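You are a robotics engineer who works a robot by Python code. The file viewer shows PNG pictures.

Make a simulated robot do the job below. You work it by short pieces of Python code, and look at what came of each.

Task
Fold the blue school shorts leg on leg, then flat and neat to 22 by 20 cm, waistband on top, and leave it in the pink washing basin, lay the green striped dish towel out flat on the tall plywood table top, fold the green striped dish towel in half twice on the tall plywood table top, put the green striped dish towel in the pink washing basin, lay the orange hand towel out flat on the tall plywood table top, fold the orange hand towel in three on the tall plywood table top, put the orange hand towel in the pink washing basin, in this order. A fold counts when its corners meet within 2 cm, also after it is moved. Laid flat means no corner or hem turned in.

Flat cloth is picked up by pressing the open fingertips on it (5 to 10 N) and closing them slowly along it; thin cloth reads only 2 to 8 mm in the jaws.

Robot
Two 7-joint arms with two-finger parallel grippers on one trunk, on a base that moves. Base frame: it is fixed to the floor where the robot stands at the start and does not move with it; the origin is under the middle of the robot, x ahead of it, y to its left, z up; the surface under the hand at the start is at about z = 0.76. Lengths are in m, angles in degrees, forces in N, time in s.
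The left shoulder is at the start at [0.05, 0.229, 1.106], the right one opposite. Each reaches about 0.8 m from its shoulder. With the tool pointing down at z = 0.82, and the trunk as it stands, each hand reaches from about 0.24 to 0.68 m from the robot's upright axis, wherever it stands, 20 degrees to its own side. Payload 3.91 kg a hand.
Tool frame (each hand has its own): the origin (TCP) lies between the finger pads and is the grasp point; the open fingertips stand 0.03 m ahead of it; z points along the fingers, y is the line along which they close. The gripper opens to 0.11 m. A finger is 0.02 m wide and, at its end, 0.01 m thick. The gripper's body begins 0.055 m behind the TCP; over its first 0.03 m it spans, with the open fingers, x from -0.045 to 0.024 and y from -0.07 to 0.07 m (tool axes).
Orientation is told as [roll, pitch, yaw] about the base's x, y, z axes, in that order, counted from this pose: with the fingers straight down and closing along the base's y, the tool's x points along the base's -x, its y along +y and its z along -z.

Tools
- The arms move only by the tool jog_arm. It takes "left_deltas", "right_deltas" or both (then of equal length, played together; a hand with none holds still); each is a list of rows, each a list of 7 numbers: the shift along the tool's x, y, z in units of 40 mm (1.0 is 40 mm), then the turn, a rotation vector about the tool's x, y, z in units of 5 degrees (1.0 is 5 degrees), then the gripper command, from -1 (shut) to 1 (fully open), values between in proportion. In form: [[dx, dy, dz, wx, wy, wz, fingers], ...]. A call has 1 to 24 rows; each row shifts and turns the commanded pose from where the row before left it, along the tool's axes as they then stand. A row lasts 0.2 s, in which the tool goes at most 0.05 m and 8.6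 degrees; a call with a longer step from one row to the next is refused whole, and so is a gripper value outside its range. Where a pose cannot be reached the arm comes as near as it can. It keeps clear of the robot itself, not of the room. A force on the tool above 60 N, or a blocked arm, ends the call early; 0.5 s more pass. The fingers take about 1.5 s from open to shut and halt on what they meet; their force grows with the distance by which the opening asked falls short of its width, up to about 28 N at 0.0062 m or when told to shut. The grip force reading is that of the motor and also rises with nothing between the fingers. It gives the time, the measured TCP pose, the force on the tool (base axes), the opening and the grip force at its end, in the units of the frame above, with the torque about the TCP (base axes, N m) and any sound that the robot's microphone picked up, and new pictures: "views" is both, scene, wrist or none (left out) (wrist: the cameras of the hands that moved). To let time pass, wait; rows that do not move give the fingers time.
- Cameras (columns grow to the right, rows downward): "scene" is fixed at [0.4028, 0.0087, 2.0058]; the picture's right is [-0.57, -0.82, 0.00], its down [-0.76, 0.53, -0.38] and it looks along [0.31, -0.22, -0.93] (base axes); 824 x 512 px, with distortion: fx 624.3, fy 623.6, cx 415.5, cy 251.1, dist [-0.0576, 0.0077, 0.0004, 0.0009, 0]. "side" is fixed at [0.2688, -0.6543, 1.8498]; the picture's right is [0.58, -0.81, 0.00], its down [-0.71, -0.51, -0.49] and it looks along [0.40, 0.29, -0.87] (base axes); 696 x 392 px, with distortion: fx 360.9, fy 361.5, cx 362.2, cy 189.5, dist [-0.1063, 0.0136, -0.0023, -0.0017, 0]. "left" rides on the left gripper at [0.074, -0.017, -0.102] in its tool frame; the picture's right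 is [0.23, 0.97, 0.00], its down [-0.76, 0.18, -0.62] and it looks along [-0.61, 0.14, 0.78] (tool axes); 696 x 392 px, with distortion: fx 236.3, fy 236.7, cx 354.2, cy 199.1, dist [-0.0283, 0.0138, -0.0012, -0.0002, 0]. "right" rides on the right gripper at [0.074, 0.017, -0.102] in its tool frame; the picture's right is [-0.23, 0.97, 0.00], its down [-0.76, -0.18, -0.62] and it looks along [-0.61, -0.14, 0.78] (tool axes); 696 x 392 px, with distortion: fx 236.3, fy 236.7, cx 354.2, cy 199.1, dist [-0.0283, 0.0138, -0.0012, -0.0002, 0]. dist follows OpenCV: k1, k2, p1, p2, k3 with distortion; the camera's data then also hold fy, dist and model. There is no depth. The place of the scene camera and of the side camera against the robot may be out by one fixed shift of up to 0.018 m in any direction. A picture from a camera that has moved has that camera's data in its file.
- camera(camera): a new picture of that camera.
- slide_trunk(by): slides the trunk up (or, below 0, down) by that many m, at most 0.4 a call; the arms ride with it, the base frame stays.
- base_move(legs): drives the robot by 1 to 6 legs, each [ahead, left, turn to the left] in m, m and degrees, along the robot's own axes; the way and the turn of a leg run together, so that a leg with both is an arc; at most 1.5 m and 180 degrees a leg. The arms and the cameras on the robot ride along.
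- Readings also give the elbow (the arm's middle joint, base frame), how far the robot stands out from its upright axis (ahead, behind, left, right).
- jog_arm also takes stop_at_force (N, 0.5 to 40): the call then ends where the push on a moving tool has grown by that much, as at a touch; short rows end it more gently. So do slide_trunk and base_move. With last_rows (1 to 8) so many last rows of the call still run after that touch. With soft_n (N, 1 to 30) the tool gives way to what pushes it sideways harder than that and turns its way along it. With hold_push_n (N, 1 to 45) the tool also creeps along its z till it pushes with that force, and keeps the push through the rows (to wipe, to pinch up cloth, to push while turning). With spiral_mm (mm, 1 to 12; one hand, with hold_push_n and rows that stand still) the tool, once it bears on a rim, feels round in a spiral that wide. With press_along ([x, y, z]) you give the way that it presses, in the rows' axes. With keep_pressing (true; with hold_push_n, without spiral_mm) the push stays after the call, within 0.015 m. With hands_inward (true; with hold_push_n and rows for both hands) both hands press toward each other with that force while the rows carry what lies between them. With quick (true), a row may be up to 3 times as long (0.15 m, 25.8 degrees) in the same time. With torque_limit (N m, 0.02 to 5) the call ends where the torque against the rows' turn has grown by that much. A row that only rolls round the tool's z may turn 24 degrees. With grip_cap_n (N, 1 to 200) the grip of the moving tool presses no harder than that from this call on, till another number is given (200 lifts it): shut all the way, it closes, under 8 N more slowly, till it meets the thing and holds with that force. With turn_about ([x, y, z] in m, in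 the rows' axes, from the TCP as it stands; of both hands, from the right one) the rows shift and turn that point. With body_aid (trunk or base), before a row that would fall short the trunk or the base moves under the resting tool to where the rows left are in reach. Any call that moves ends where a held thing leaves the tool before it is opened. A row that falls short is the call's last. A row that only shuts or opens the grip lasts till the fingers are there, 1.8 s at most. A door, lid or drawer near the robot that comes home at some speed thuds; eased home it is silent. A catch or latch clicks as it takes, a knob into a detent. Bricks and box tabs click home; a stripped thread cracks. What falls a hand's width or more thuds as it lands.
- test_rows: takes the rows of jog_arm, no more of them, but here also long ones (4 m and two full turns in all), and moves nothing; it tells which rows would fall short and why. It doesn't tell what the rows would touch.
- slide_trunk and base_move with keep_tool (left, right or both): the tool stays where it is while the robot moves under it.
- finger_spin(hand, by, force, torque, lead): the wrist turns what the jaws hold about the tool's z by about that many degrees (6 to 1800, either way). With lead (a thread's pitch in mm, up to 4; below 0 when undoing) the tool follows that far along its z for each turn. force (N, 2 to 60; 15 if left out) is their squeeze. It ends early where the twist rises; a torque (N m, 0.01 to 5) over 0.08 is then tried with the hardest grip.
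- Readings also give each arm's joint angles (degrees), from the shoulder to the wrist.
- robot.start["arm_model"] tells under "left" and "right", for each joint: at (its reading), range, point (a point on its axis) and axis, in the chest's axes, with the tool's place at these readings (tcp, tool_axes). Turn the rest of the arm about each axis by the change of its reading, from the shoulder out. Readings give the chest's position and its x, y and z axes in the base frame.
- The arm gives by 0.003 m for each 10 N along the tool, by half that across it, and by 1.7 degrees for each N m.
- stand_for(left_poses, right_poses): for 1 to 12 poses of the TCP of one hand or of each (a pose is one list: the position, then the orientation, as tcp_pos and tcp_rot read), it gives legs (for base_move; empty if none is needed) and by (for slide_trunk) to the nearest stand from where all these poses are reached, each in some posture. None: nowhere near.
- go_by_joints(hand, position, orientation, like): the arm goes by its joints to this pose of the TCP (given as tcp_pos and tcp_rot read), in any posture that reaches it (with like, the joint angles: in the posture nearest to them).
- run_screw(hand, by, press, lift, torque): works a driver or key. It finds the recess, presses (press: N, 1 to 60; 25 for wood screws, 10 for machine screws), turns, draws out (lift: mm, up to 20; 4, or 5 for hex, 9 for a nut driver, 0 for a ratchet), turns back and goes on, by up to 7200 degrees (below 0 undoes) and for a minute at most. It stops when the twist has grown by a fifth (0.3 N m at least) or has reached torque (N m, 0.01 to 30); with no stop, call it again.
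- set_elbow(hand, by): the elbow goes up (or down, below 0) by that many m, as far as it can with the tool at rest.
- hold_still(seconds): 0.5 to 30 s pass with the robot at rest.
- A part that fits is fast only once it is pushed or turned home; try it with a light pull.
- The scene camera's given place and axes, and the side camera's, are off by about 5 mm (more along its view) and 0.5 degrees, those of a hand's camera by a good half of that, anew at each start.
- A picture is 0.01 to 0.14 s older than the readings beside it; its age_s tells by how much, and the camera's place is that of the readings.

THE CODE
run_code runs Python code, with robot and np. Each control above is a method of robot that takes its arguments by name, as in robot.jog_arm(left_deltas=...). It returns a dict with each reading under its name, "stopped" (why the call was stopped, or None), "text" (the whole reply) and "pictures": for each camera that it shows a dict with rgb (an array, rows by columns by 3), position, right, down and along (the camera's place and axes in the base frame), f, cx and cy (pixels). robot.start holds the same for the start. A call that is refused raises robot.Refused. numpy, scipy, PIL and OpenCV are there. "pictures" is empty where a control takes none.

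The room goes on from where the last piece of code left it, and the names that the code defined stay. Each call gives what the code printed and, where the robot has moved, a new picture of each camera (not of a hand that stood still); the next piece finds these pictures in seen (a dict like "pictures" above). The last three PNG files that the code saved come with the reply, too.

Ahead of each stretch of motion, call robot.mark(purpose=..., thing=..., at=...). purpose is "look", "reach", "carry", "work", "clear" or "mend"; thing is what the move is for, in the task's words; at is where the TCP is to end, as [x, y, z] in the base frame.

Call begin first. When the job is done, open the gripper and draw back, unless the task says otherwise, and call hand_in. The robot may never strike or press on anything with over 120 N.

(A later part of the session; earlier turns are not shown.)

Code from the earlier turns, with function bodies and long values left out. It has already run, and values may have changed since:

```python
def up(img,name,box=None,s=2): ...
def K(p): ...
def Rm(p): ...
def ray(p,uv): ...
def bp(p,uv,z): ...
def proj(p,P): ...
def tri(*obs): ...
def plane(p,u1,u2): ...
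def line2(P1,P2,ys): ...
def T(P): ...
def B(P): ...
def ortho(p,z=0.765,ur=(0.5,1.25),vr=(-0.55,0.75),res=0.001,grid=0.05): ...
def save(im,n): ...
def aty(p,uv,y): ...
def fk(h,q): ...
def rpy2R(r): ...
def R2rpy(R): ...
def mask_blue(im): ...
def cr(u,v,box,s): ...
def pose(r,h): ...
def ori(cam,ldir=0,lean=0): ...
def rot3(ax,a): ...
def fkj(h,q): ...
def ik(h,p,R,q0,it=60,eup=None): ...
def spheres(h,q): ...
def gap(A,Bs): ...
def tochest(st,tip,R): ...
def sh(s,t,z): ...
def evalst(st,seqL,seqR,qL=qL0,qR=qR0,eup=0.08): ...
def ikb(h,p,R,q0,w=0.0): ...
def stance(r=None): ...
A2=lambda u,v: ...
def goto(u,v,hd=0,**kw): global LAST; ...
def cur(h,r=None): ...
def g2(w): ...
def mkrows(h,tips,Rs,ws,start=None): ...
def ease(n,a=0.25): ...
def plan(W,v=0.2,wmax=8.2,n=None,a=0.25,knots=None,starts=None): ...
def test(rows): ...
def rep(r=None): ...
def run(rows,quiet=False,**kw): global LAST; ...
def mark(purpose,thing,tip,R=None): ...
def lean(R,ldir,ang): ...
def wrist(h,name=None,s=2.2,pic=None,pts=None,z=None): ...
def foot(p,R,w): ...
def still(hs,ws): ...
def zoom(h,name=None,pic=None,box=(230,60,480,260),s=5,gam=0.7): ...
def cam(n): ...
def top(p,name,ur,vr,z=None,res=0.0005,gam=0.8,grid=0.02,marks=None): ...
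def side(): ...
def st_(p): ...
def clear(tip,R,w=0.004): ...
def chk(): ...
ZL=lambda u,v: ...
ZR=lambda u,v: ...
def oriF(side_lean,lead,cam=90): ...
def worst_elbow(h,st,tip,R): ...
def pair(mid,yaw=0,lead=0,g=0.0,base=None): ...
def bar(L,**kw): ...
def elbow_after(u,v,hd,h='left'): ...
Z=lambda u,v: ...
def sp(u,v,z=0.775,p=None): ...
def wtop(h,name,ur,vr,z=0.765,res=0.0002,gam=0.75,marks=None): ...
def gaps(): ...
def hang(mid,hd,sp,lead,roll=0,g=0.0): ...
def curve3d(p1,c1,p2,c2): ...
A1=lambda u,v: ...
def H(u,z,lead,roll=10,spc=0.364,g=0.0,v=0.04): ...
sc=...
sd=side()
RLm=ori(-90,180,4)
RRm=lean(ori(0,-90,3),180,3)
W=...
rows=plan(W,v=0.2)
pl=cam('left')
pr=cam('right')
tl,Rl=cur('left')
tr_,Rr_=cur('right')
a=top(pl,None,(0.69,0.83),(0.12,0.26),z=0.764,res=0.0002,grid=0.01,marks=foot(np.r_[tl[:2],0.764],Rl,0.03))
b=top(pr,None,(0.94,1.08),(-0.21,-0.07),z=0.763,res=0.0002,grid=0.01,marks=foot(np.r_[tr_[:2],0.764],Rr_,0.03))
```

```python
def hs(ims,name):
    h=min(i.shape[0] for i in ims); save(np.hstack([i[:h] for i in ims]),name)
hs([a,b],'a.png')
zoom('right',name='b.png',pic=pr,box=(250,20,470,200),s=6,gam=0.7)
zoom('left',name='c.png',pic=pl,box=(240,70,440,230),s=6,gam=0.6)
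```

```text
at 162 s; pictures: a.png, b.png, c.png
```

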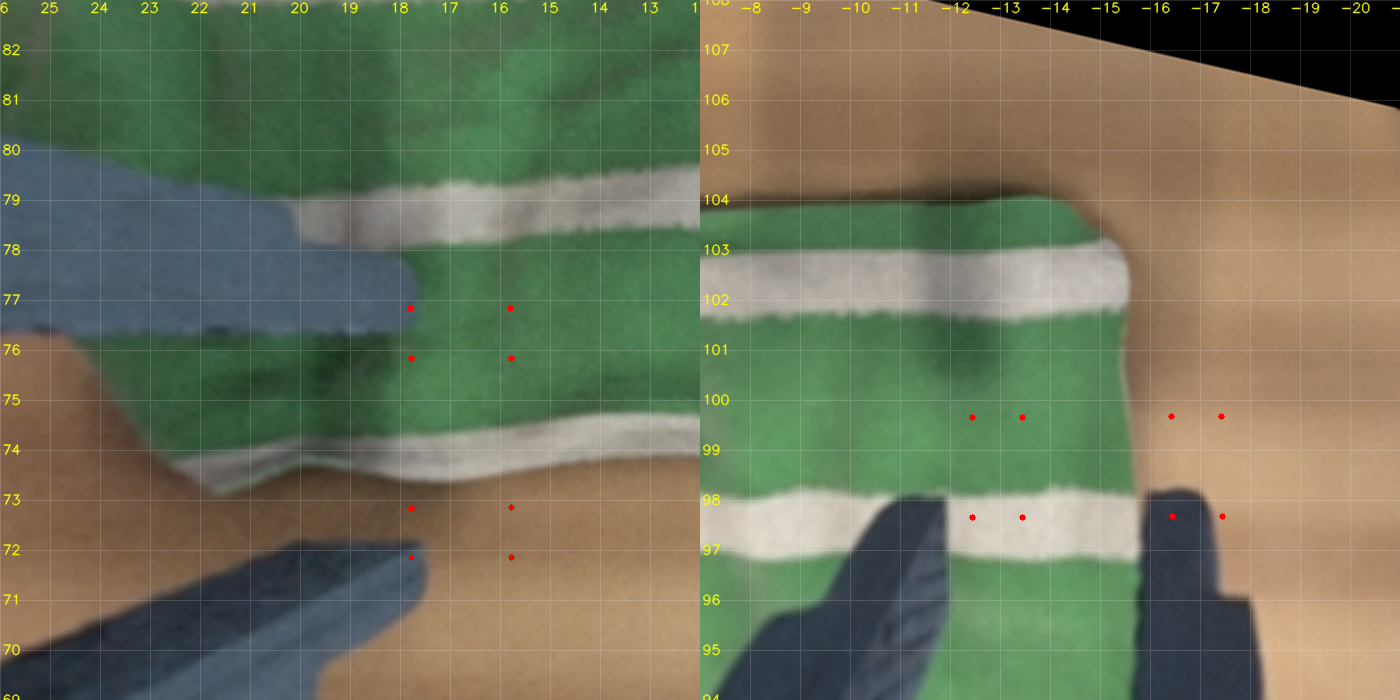

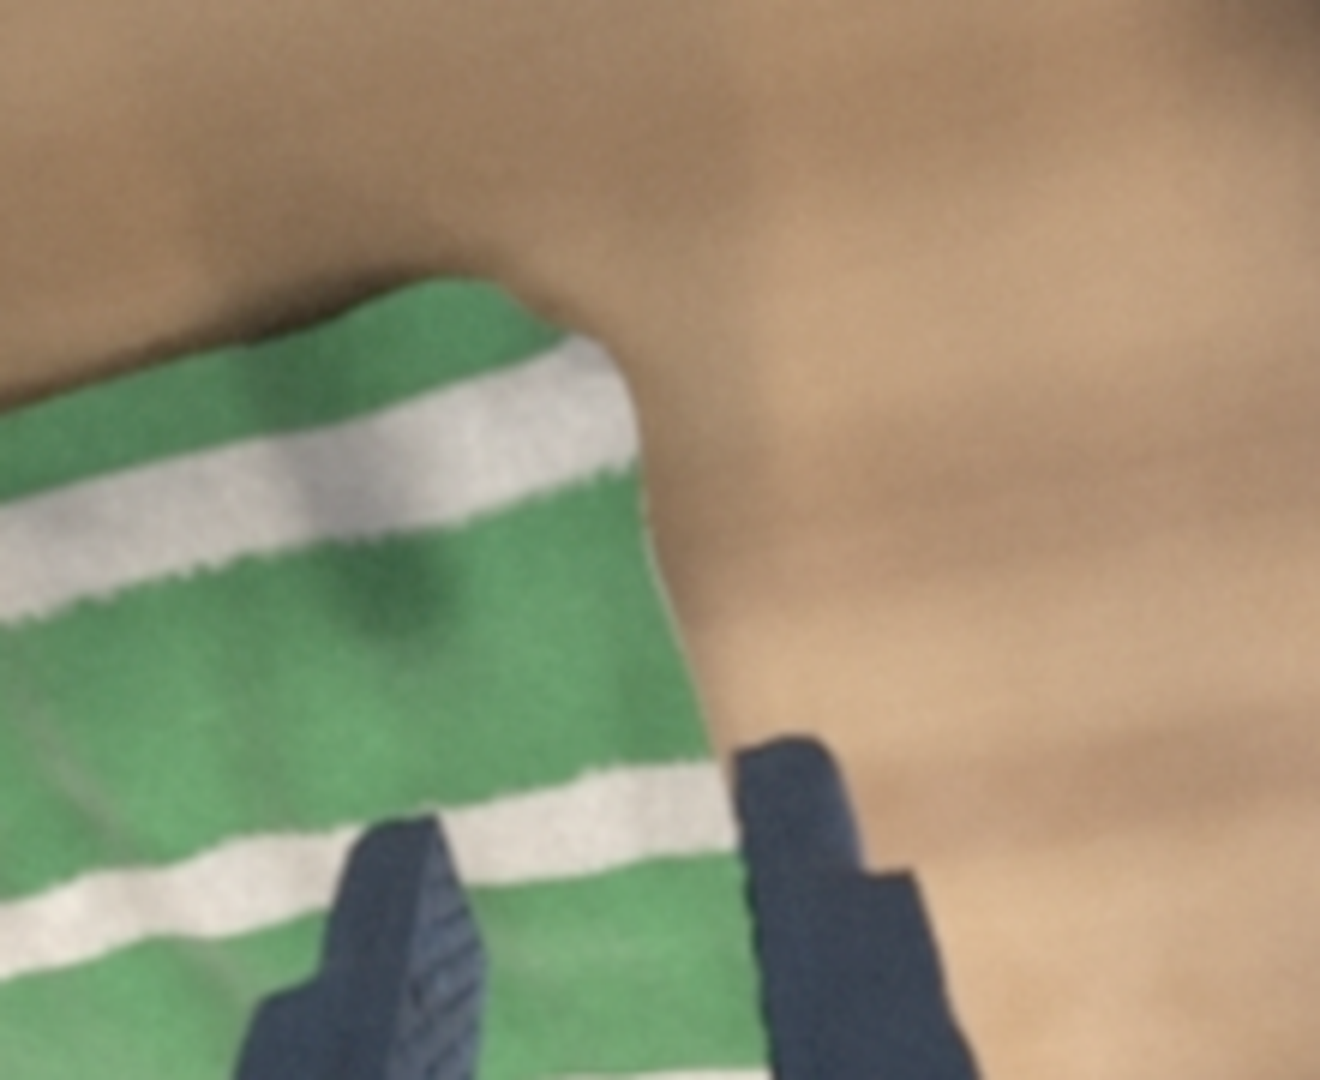

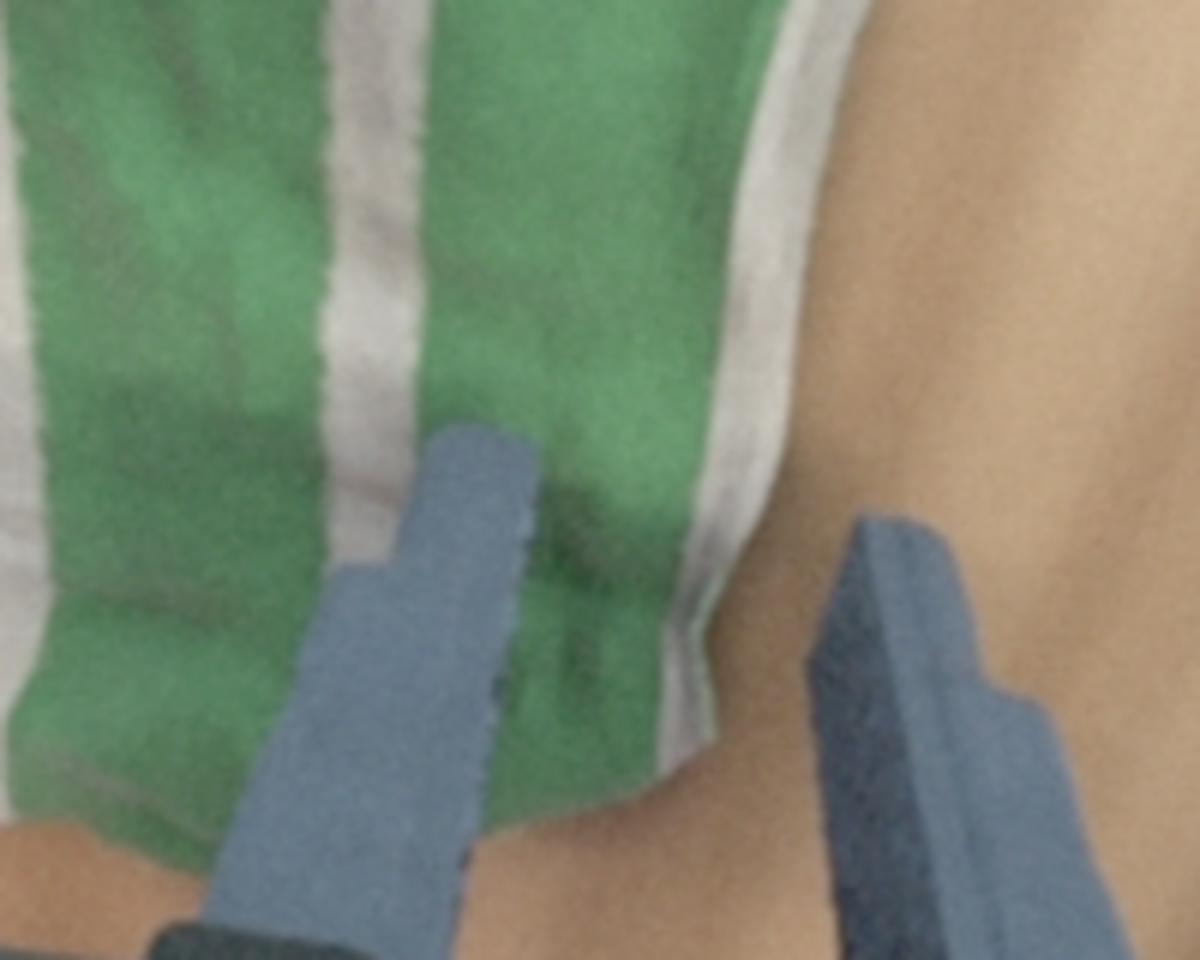

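```python
RLm=ori(-90,180,1.5); RRm=ori(0,-90,1.5)
W={'left':[([0.745,0.171,0.767],RLm,0.03)],'right':[([0.995,-0.147,0.762],RRm,0.03)]}
rows=plan(W,v=0.06); r=test(rows)
if 'every row' in r['text']:
    mark('mend','green striped dish towel',[0.745,0.171,0.764],RLm); run(rows)
    run(still(['left','right'],[0.03]*5),hold_push_n=6)
    zoom('right',name='b.png',box=(250,20,470,200),s=5,gam=0.7)
    zoom('left',name='c.png',box=(240,70,440,230),s=5,gam=0.6)
```

```text
4 rows: every row is in reach
left tip [0.745  0.1716 0.7662] z [ 0.02  0.   -1.  ] x [-0.01 -1.   -0.  ] w 0.0309 gf 0.0 F [-0.   0.6  0.2] q [79, 42, -101, 116, -108, 77, -13] elb [0.65 0.45 1.06]
right tip [ 0.9956 -0.1471  0.7623] z [-0.    0.02 -1.  ] x [ 1. -0. -0.] w 0.0292 gf 0.1 F [ 0.4 -0.3  0.4] q [77, 11, -87, 31, -96, 79, 20] elb [ 0.71 -0.24  1.04]
stance [ 0.3644  0.0309 -0.1477  1.1108] t 163.2 stopped None
["left joints allow a turn about the tool's z of: [160.0, -190.0]", "right joints allow a turn about the tool's z of: [150.0, -190.0]"]
left tip [0.745  0.1718 0.7632] z [ 0.03  0.   -1.  ] x [-0.01 -1.   -0.  ] w 0.0309 gf 0.0 F [-0.1  1.2  4.3] q [78, 42, -102, 115, -108, 76, -13] elb [0.65 0.45 1.06]
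right tip [ 0.9953 -0.1468  0.7549] z [ 0.    0.02 -1.  ] x [ 1. -0.  0.] w 0.0292 gf 0.2 F [-0.9 -0.7  6.8] q [76, 10, -87, 30, -96, 78, 20] elb [ 0.71 -0.23  1.04]
stance [ 0.3636  0.031  -0.1531  1.1109] t 164.4 stopped None
["left joints allow a turn about the tool's z of: [160.0, -190.0]", "right joints allow a turn about the tool's z of: [150.0, -190.0]"]
at 164 s; pictures: scene, right, left, side, b.png, c.png
```

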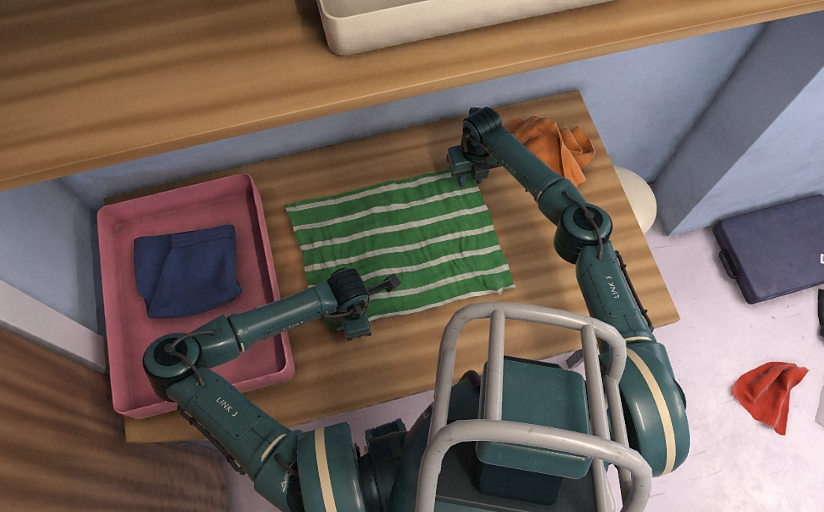

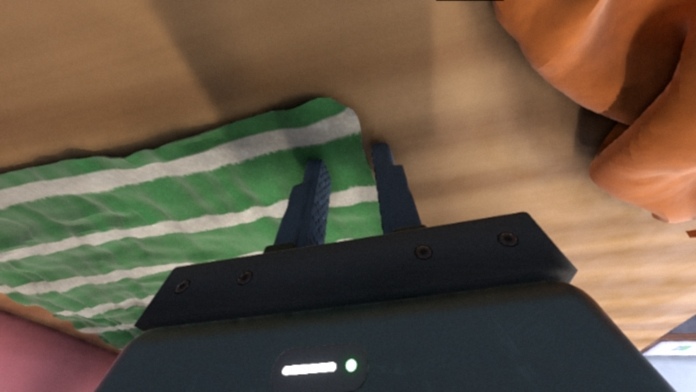

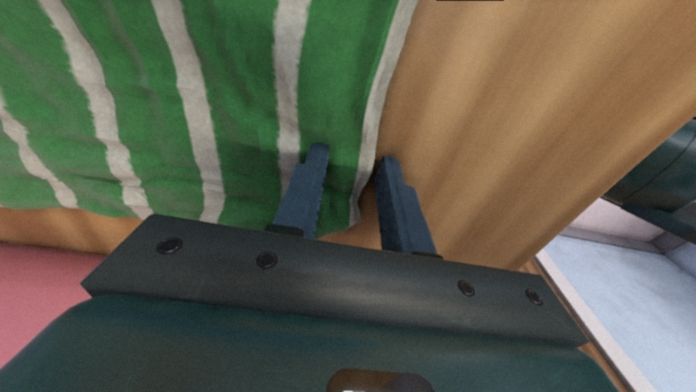

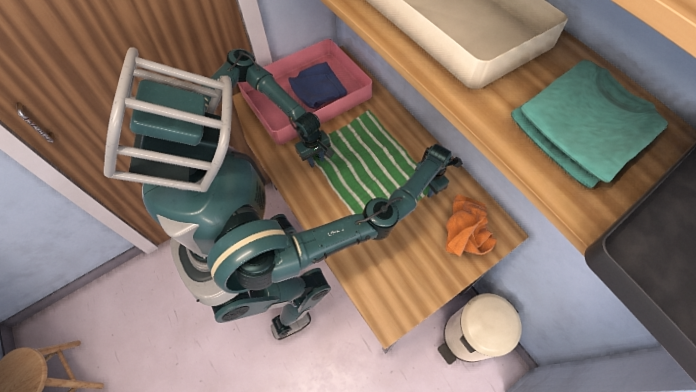

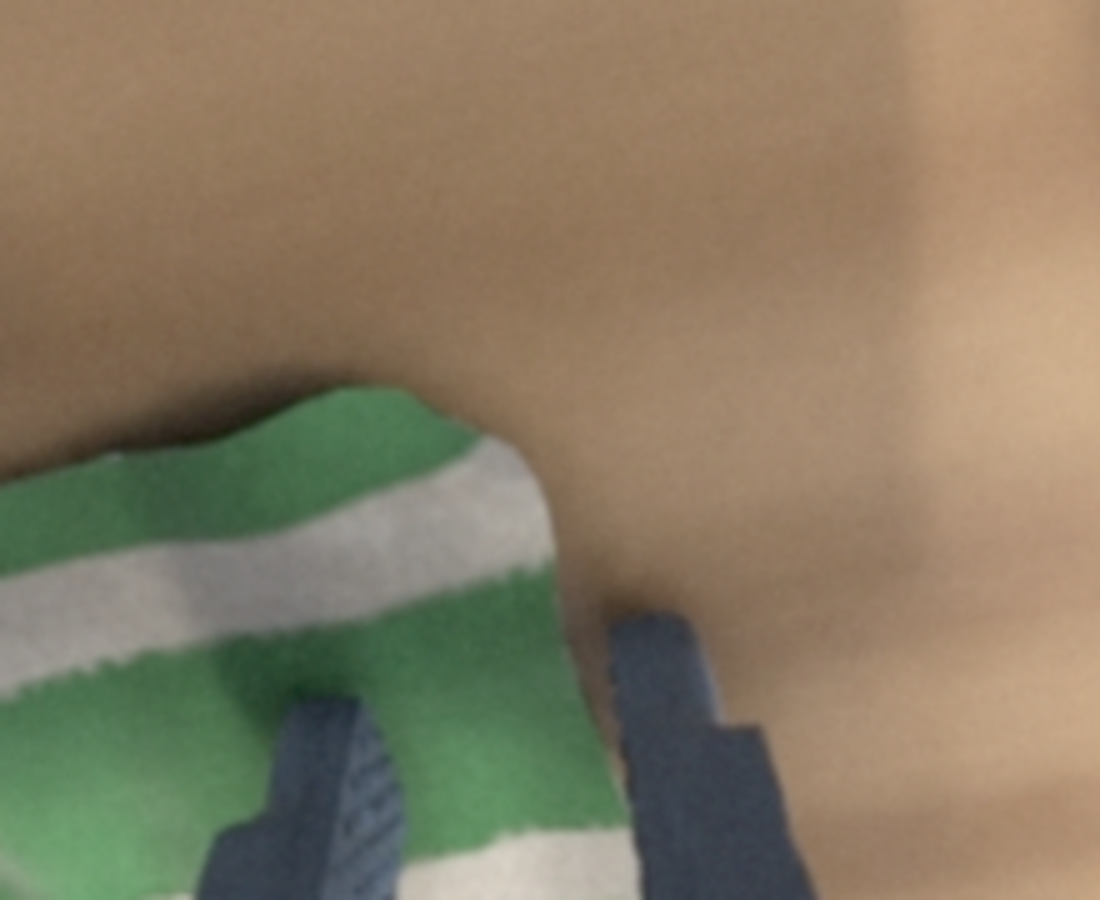

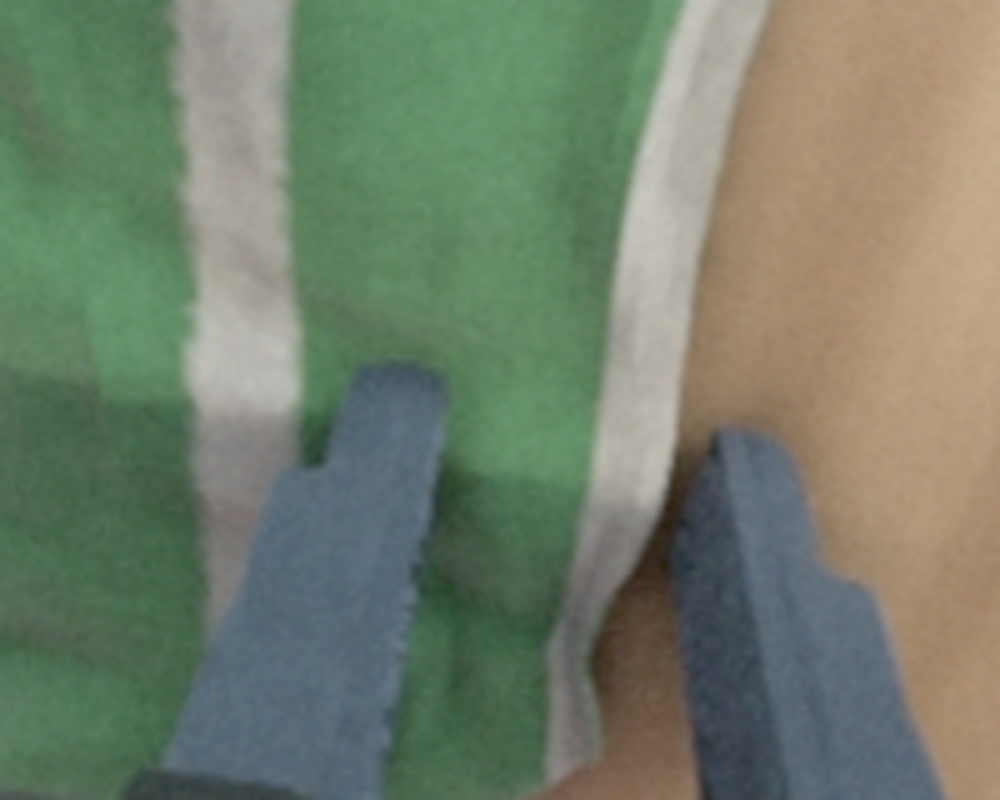

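```python
ws=[0.03,0.03,0.025,0.02,0.015,0.01,0.005,0.0,0.0]
sh=[0,0]+[-0.0022/0.04]*6+[0]
rows={h:[[0,s,0,0,0,0,g2(w)] for s,w in zip(sh,ws)] for h in('left','right')}
run(rows,hold_push_n=6)
zoom('right',name='b.png',box=(250,20,470,200),s=5,gam=0.7)
zoom('left',name='c.png',box=(240,70,440,230),s=5,gam=0.6)
```

```text
left tip [0.7572 0.1707 0.7635] z [ 0.02 -0.   -1.  ] x [-0.01 -1.    0.  ] w 0.0024 gf 28.0 F [-1.1  0.4  4.2] q [78, 41, -101, 113, -107, 76, -15] elb [0.66 0.45 1.06]
right tip [ 0.9958 -0.1341  0.7554] z [ 0.    0.02 -1.  ] x [1. 0. 0.] w 0.0027 gf 27.8 F [ 0.4 -2.2  7.6] q [76, 9, -87, 29, -96, 78, 20] elb [ 0.71 -0.23  1.04]
stance [ 0.3636  0.0309 -0.1531  1.1108] t 166.4 stopped None
["left joints allow a turn about the tool's z of: [160.0, -190.0]", "right joints allow a turn about the tool's z of: [150.0, -190.0]"]
at 166 s; pictures: scene, right, left, side, b.png, c.png
```

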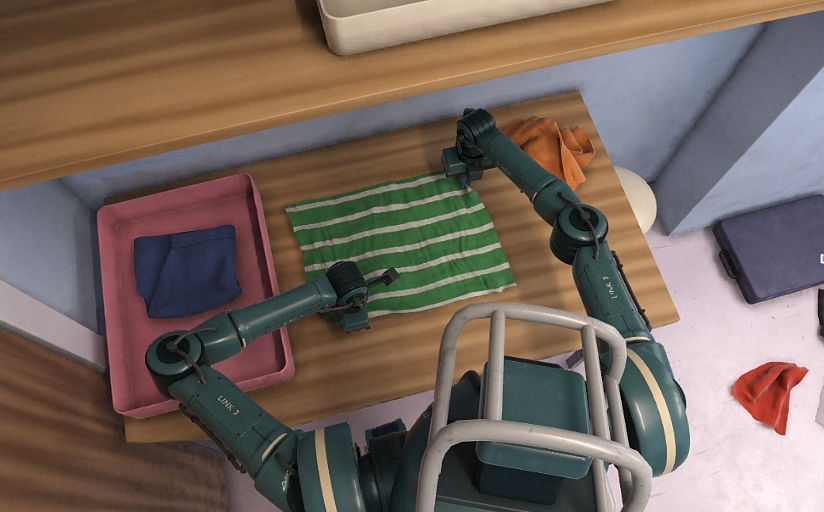

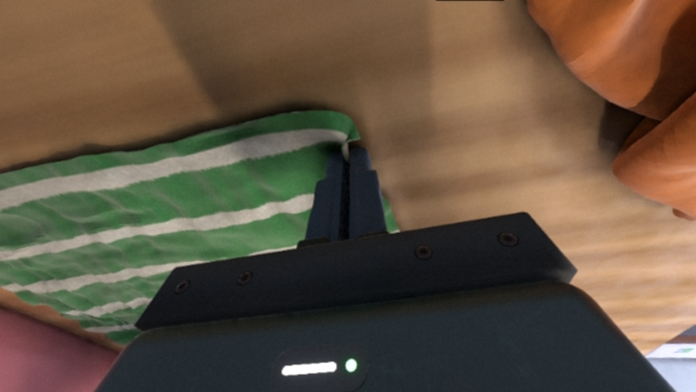

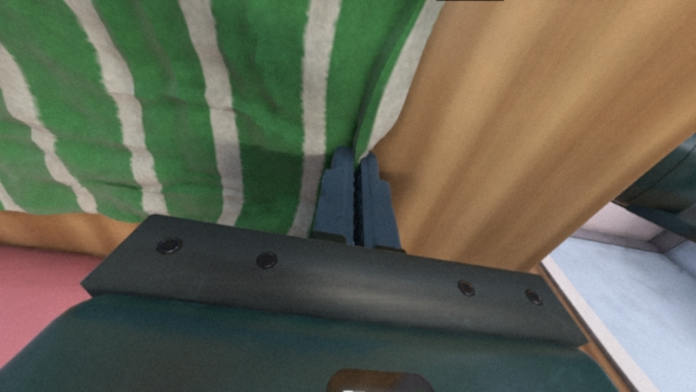

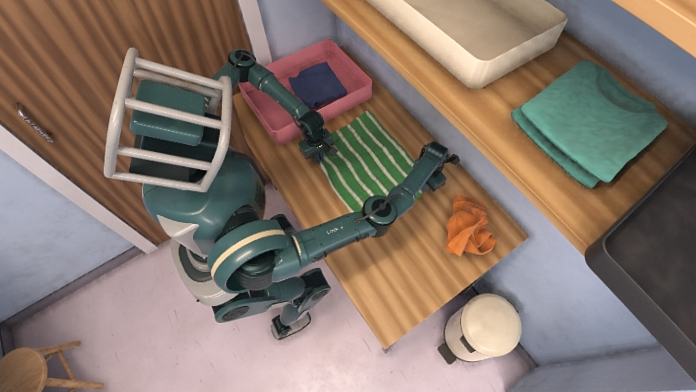

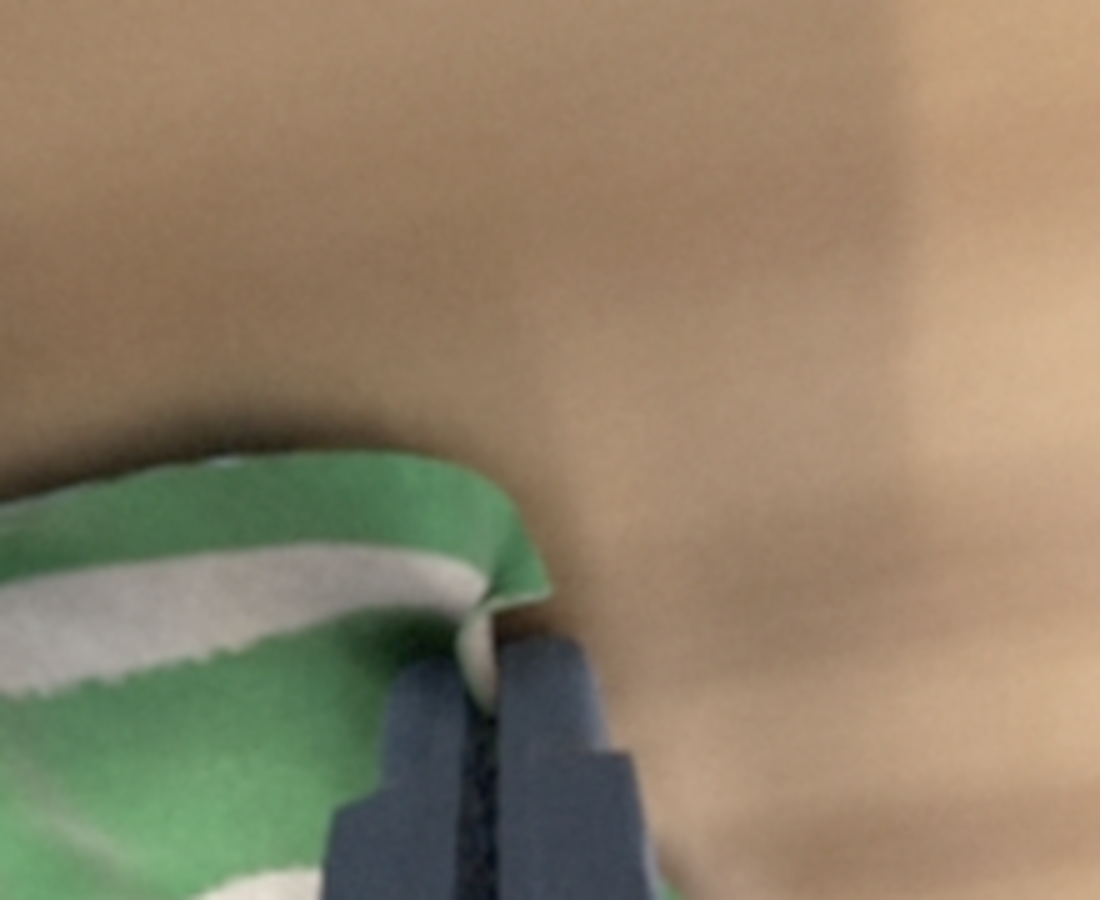

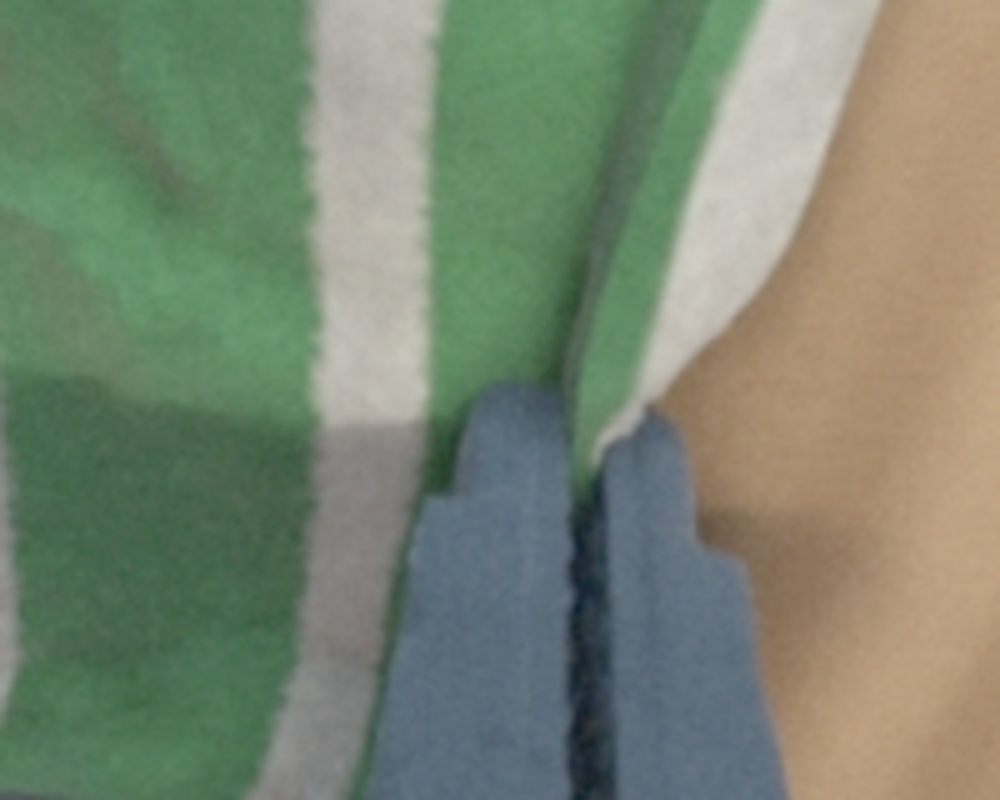

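```python
RL2=lean(lean(ori(-90),-90,12),180,15)
W={'left':[([0.764,0.169,0.80],lean(lean(ori(-90),-90,5),180,6),0.0),([0.786,0.162,0.845],RL2,0.0)],
   'right':[([0.9955,-0.134,0.759],None,0.0),([0.9955,-0.134,0.760],None,0.0)]}
rows=plan(W,v=0.09); r=test(rows)
if 'every row' in r['text']:
    mark('mend','green striped dish towel',[0.786,0.162,0.845],RL2); run(rows)
    sc=cam('scene'); sd=side(); up(sc['rgb'],'a.png',(270,230,430,350),6); up(sd['rgb'],'b.png',(280,110,380,200),9)
    pl=zoom('left',name='c.png',box=(180,40,480,260),s=4,gam=0.6)
```

```text
6 rows: every row is in reach
left tip [0.7867 0.1624 0.8433] z [ 0.25  0.21 -0.94] x [ 0.05 -0.98 -0.2 ] w 0.0024 gf 27.9 F [0.  1.1 0.2] q [88, 33, -100, 117, -112, 92, -2] elb [0.69 0.41 1.1 ]
right tip [ 0.9953 -0.1338  0.7565] z [ 0.    0.03 -1.  ] x [1. 0. 0.] w 0.0027 gf 28.1 F [ 0.3  0.  -0.1] q [76, 9, -87, 30, -96, 78, 21] elb [ 0.71 -0.23  1.04]
stance [ 0.3645  0.031  -0.1477  1.1109] t 168.2 stopped None
["left joints allow a turn about the tool's z of: [170.0, -180.0]", "right joints allow a turn about the tool's z of: [150.0, -190.0]"]
at 168 s; pictures: scene, left, side, a.png, b.png, c.png
```

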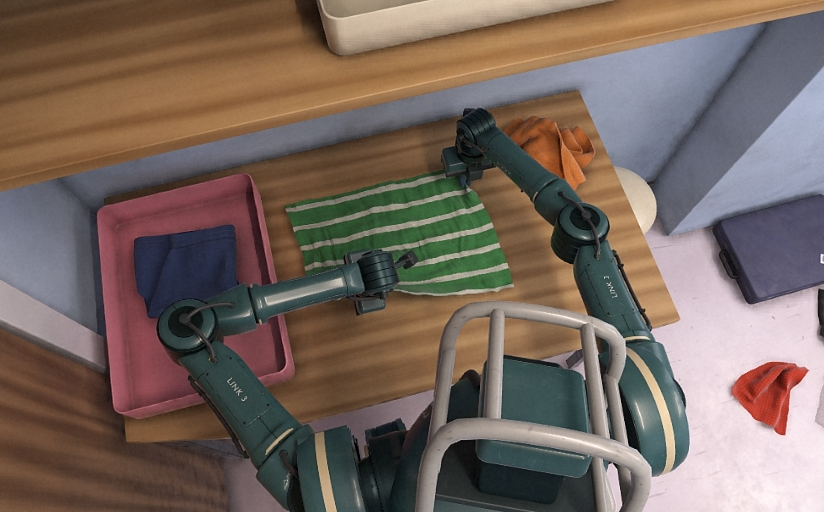

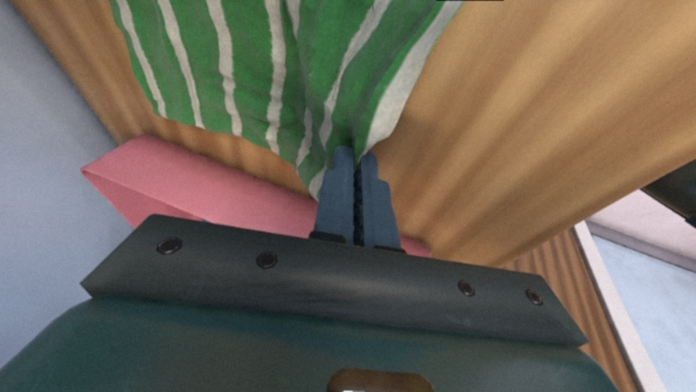

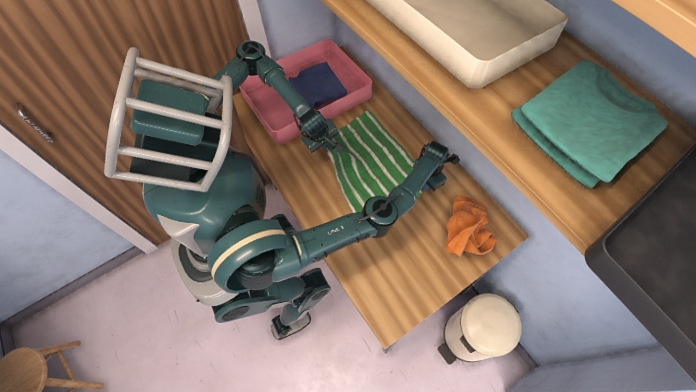

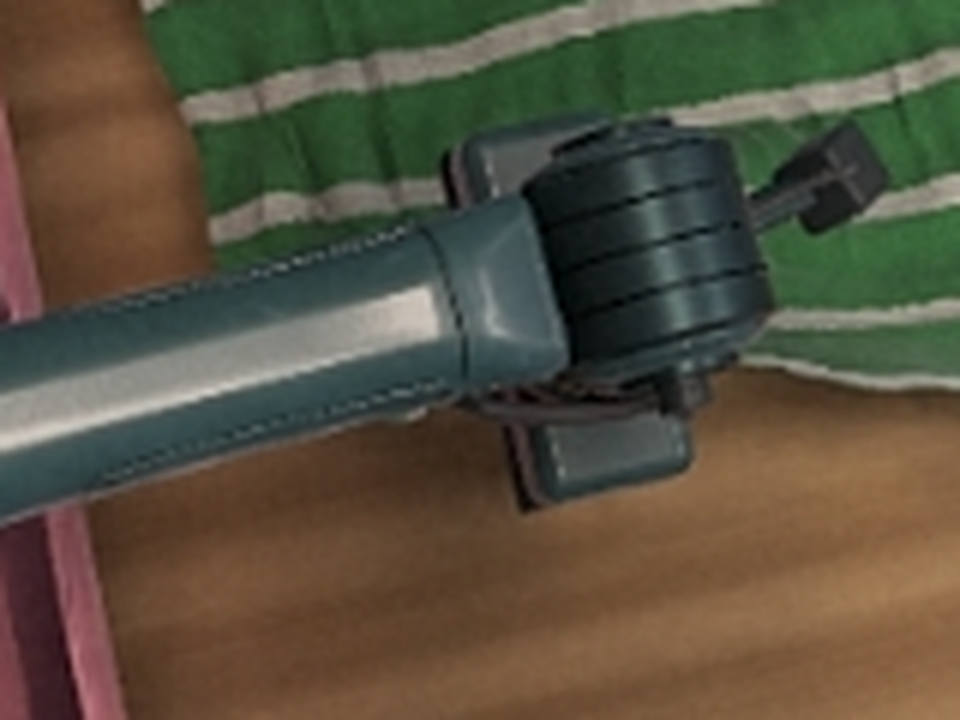

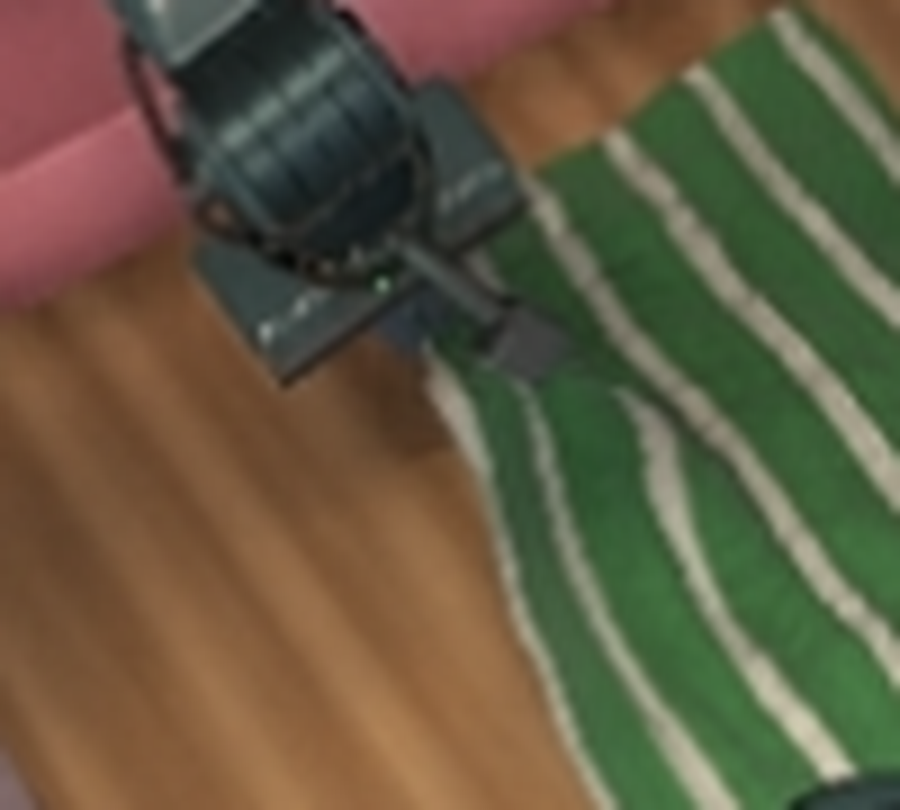

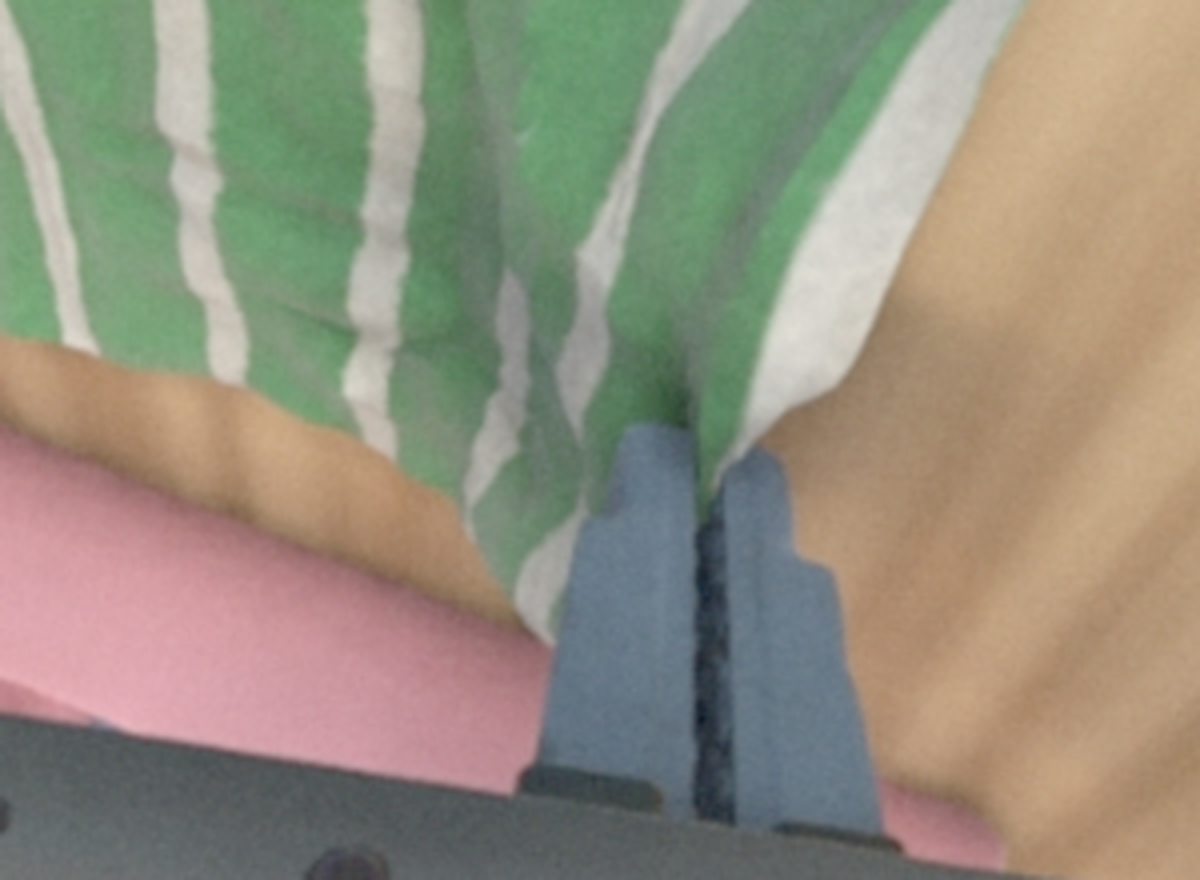

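```python
for z in(0.78,0.80,0.82,0.84,0.86): print(z,T(bp(sc,(338.3,299.2),z)).round(3), 'wrist stripe end',T(bp(pl,(180+545/4,40+640/4),z)).round(3), 'stripe3 end',T(bp(pl,(180+467/4,40+510/4),z)).round(3))
pr=cam('right'); zoom('right',name='b.png',pic=pr,box=(0,200,240,392),s=5,gam=0.7)
up(sc['rgb'],'a.png',(315,280,365,320),20)
```

```text
0.78 [0.798 0.198 0.78 ] wrist stripe end [0.827 0.298 0.78 ] stripe3 end [0.855 0.256 0.78 ]
0.8 [0.791 0.197 0.8  ] wrist stripe end [0.821 0.272 0.8  ] stripe3 end [0.846 0.234 0.8  ]
0.82 [0.784 0.196 0.82 ] wrist stripe end [0.815 0.245 0.82 ] stripe3 end [0.837 0.212 0.82 ]
0.84 [0.778 0.195 0.84 ] wrist stripe end [0.809 0.219 0.84 ] stripe3 end [0.828 0.191 0.84 ]
0.86 [0.771 0.194 0.86 ] wrist stripe end [0.803 0.192 0.86 ] stripe3 end [0.819 0.169 0.86 ]
at 168 s; pictures: b.png, a.png
```

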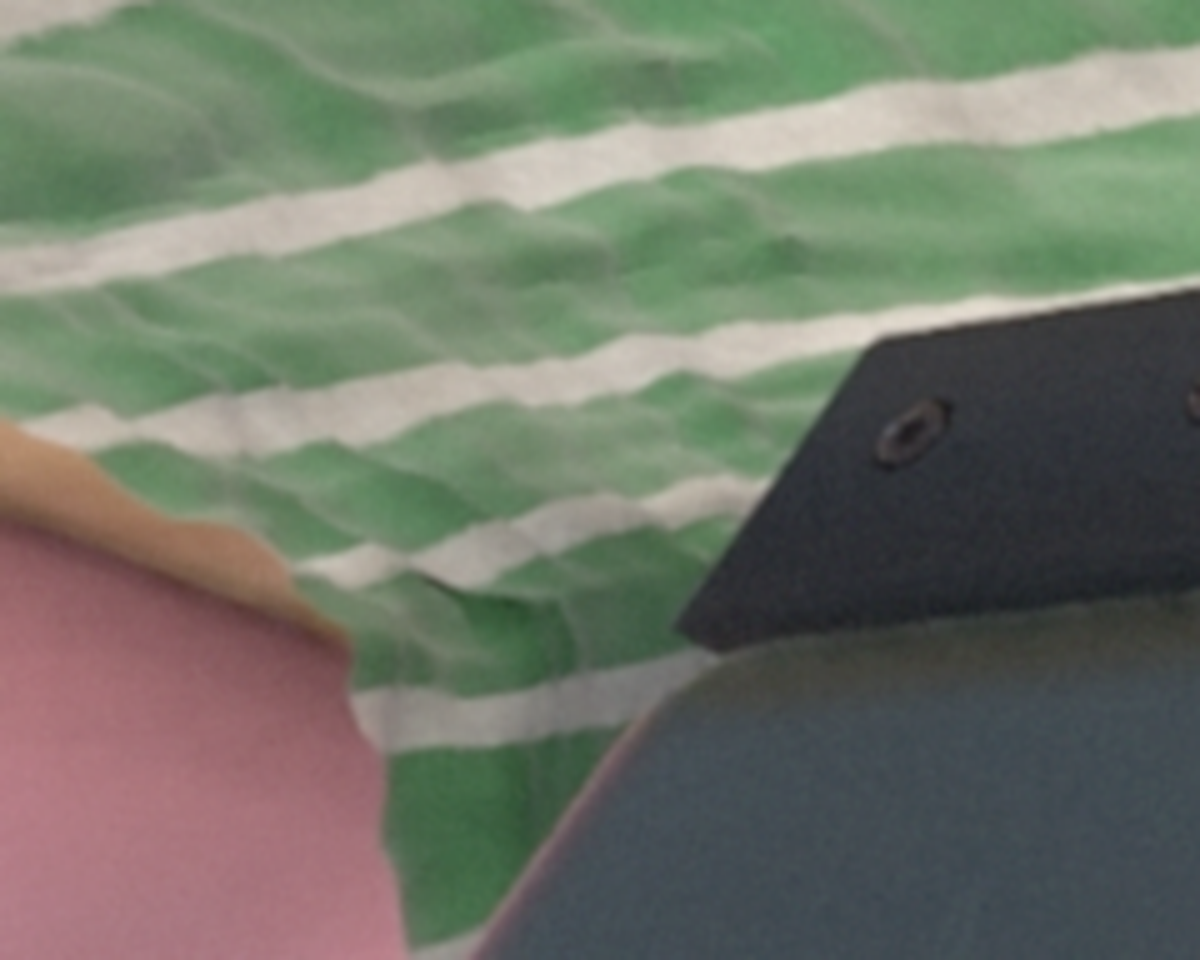

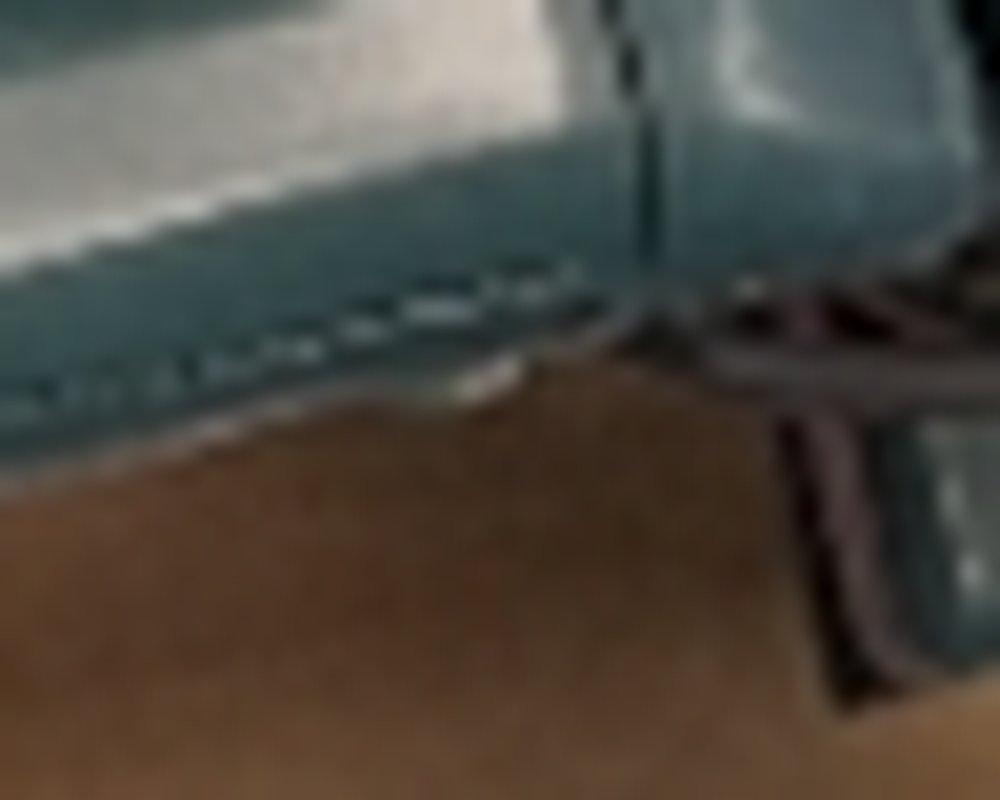

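```python
X2,e=tri((pr,(368/5,200+722/5)),(pl,(180+545/4,40+640/4))); X2=T(X2); print('stripe2 end',X2,e)
X3,e=tri((pr,(298/5,200+572/5)),(pl,(180+467/4,40+510/4))); X3=T(X3); print('stripe3 end',X3,e)
tl=cur('left')[0]
for z in np.arange(0.81,0.89,0.01):
    P=T(bp(pr,(410/5,200+948/5),z)); print(P.round(3),'to stripe2',np.linalg.norm(P-X2).round(3),'to pinch',np.linalg.norm(P-tl).round(3), 'scene px',np.round(sp(*P,p=sc),1),'left px',np.round(sp(*P,p=pl),0))
```

```text
stripe2 end [0.8222 0.2873 0.7823] [0.0054, 0.0054]
stripe3 end [0.8636 0.2766 0.7603] [0.0005, 0.0005]
[0.755 0.308 0.81 ] to stripe2 0.076 to pinch 0.153 scene px [286.9 328.3] left px [361. 245.]
[0.794 0.25  0.82 ] to stripe2 0.06 to pinch 0.091 scene px [310.9 301.1] left px [335. 210.]
[0.834 0.191 0.83 ] to stripe2 0.108 to pinch 0.057 scene px [334.7 274.3] left px [295. 157.]
[0.874 0.133 0.84 ] to stripe2 0.172 to pinch 0.092 scene px [358.1 247.9] left px [227.  66.]
[0.913 0.075 0.85 ] to stripe2 0.241 to pinch 0.154 scene px [381.2 222. ] left px [  55. -160.]
[0.953 0.017 0.86 ] to stripe2 0.31 to pinch 0.222 scene px [403.8 196.4] left px [-14226. -18609.]
[ 0.993 -0.041  0.87 ] to stripe2 0.38 to pinch 0.291 scene px [426.1 171.4] left px [3347214. 4509342.]
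[ 1.032 -0.1    0.88 ] to stripe2 0.451 to pinch 0.361 scene px [448.  146.8] left px [5546. 7400.]
at 168 s; pictures: none, as the robot has not moved
```

```python
W={'left':[([0.764,0.168,0.80],lean(lean(ori(-90),-90,12),180,17),0.0),([0.752,0.172,0.770],lean(lean(ori(-90),-90,6),180,20),0.0)]}
rows=plan(W,v=0.08); r=test(rows); chk()
if 'every row' in r['text']:
    mark('mend','green striped dish towel',[0.752,0.172,0.770],RL2); run(rows)
    sc=cam('scene'); sd=side(); up(sc['rgb'],'a.png',(270,250,430,370),6)
    pl=zoom('left',name='c.png',box=(180,40,480,260),s=4,gam=0.6)
    pr=zoom('right',name='b.png',box=(0,200,240,392),s=4,gam=0.7)
```

```text
6 rows: every row is in reach
left body over table 0.063 to basin 0.099 top 1.096
left tip [0.7521 0.1718 0.7698] z [ 0.33  0.1  -0.94] x [ 0.04 -0.99 -0.09] w 0.0024 gf 28.2 F [-0.   1.5  0.4] q [80, 39, -108, 125, -131, 82, 6] elb [0.66 0.44 1.06]
right tip [ 0.9953 -0.1339  0.7564] z [ 0.    0.03 -1.  ] x [1. 0. 0.] w 0.0027 gf 28.3 F [ 0.4 -0.2 -0.4] q [76, 9, -87, 30, -96, 78, 21] elb [ 0.71 -0.23  1.04]
stance [ 0.3645  0.031  -0.1477  1.1109] t 169.9 stopped None
["left joints allow a turn about the tool's z of: [200.0, -210.0]"]
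at 170 s; pictures: scene, left, side, a.png, c.png, b.png
```

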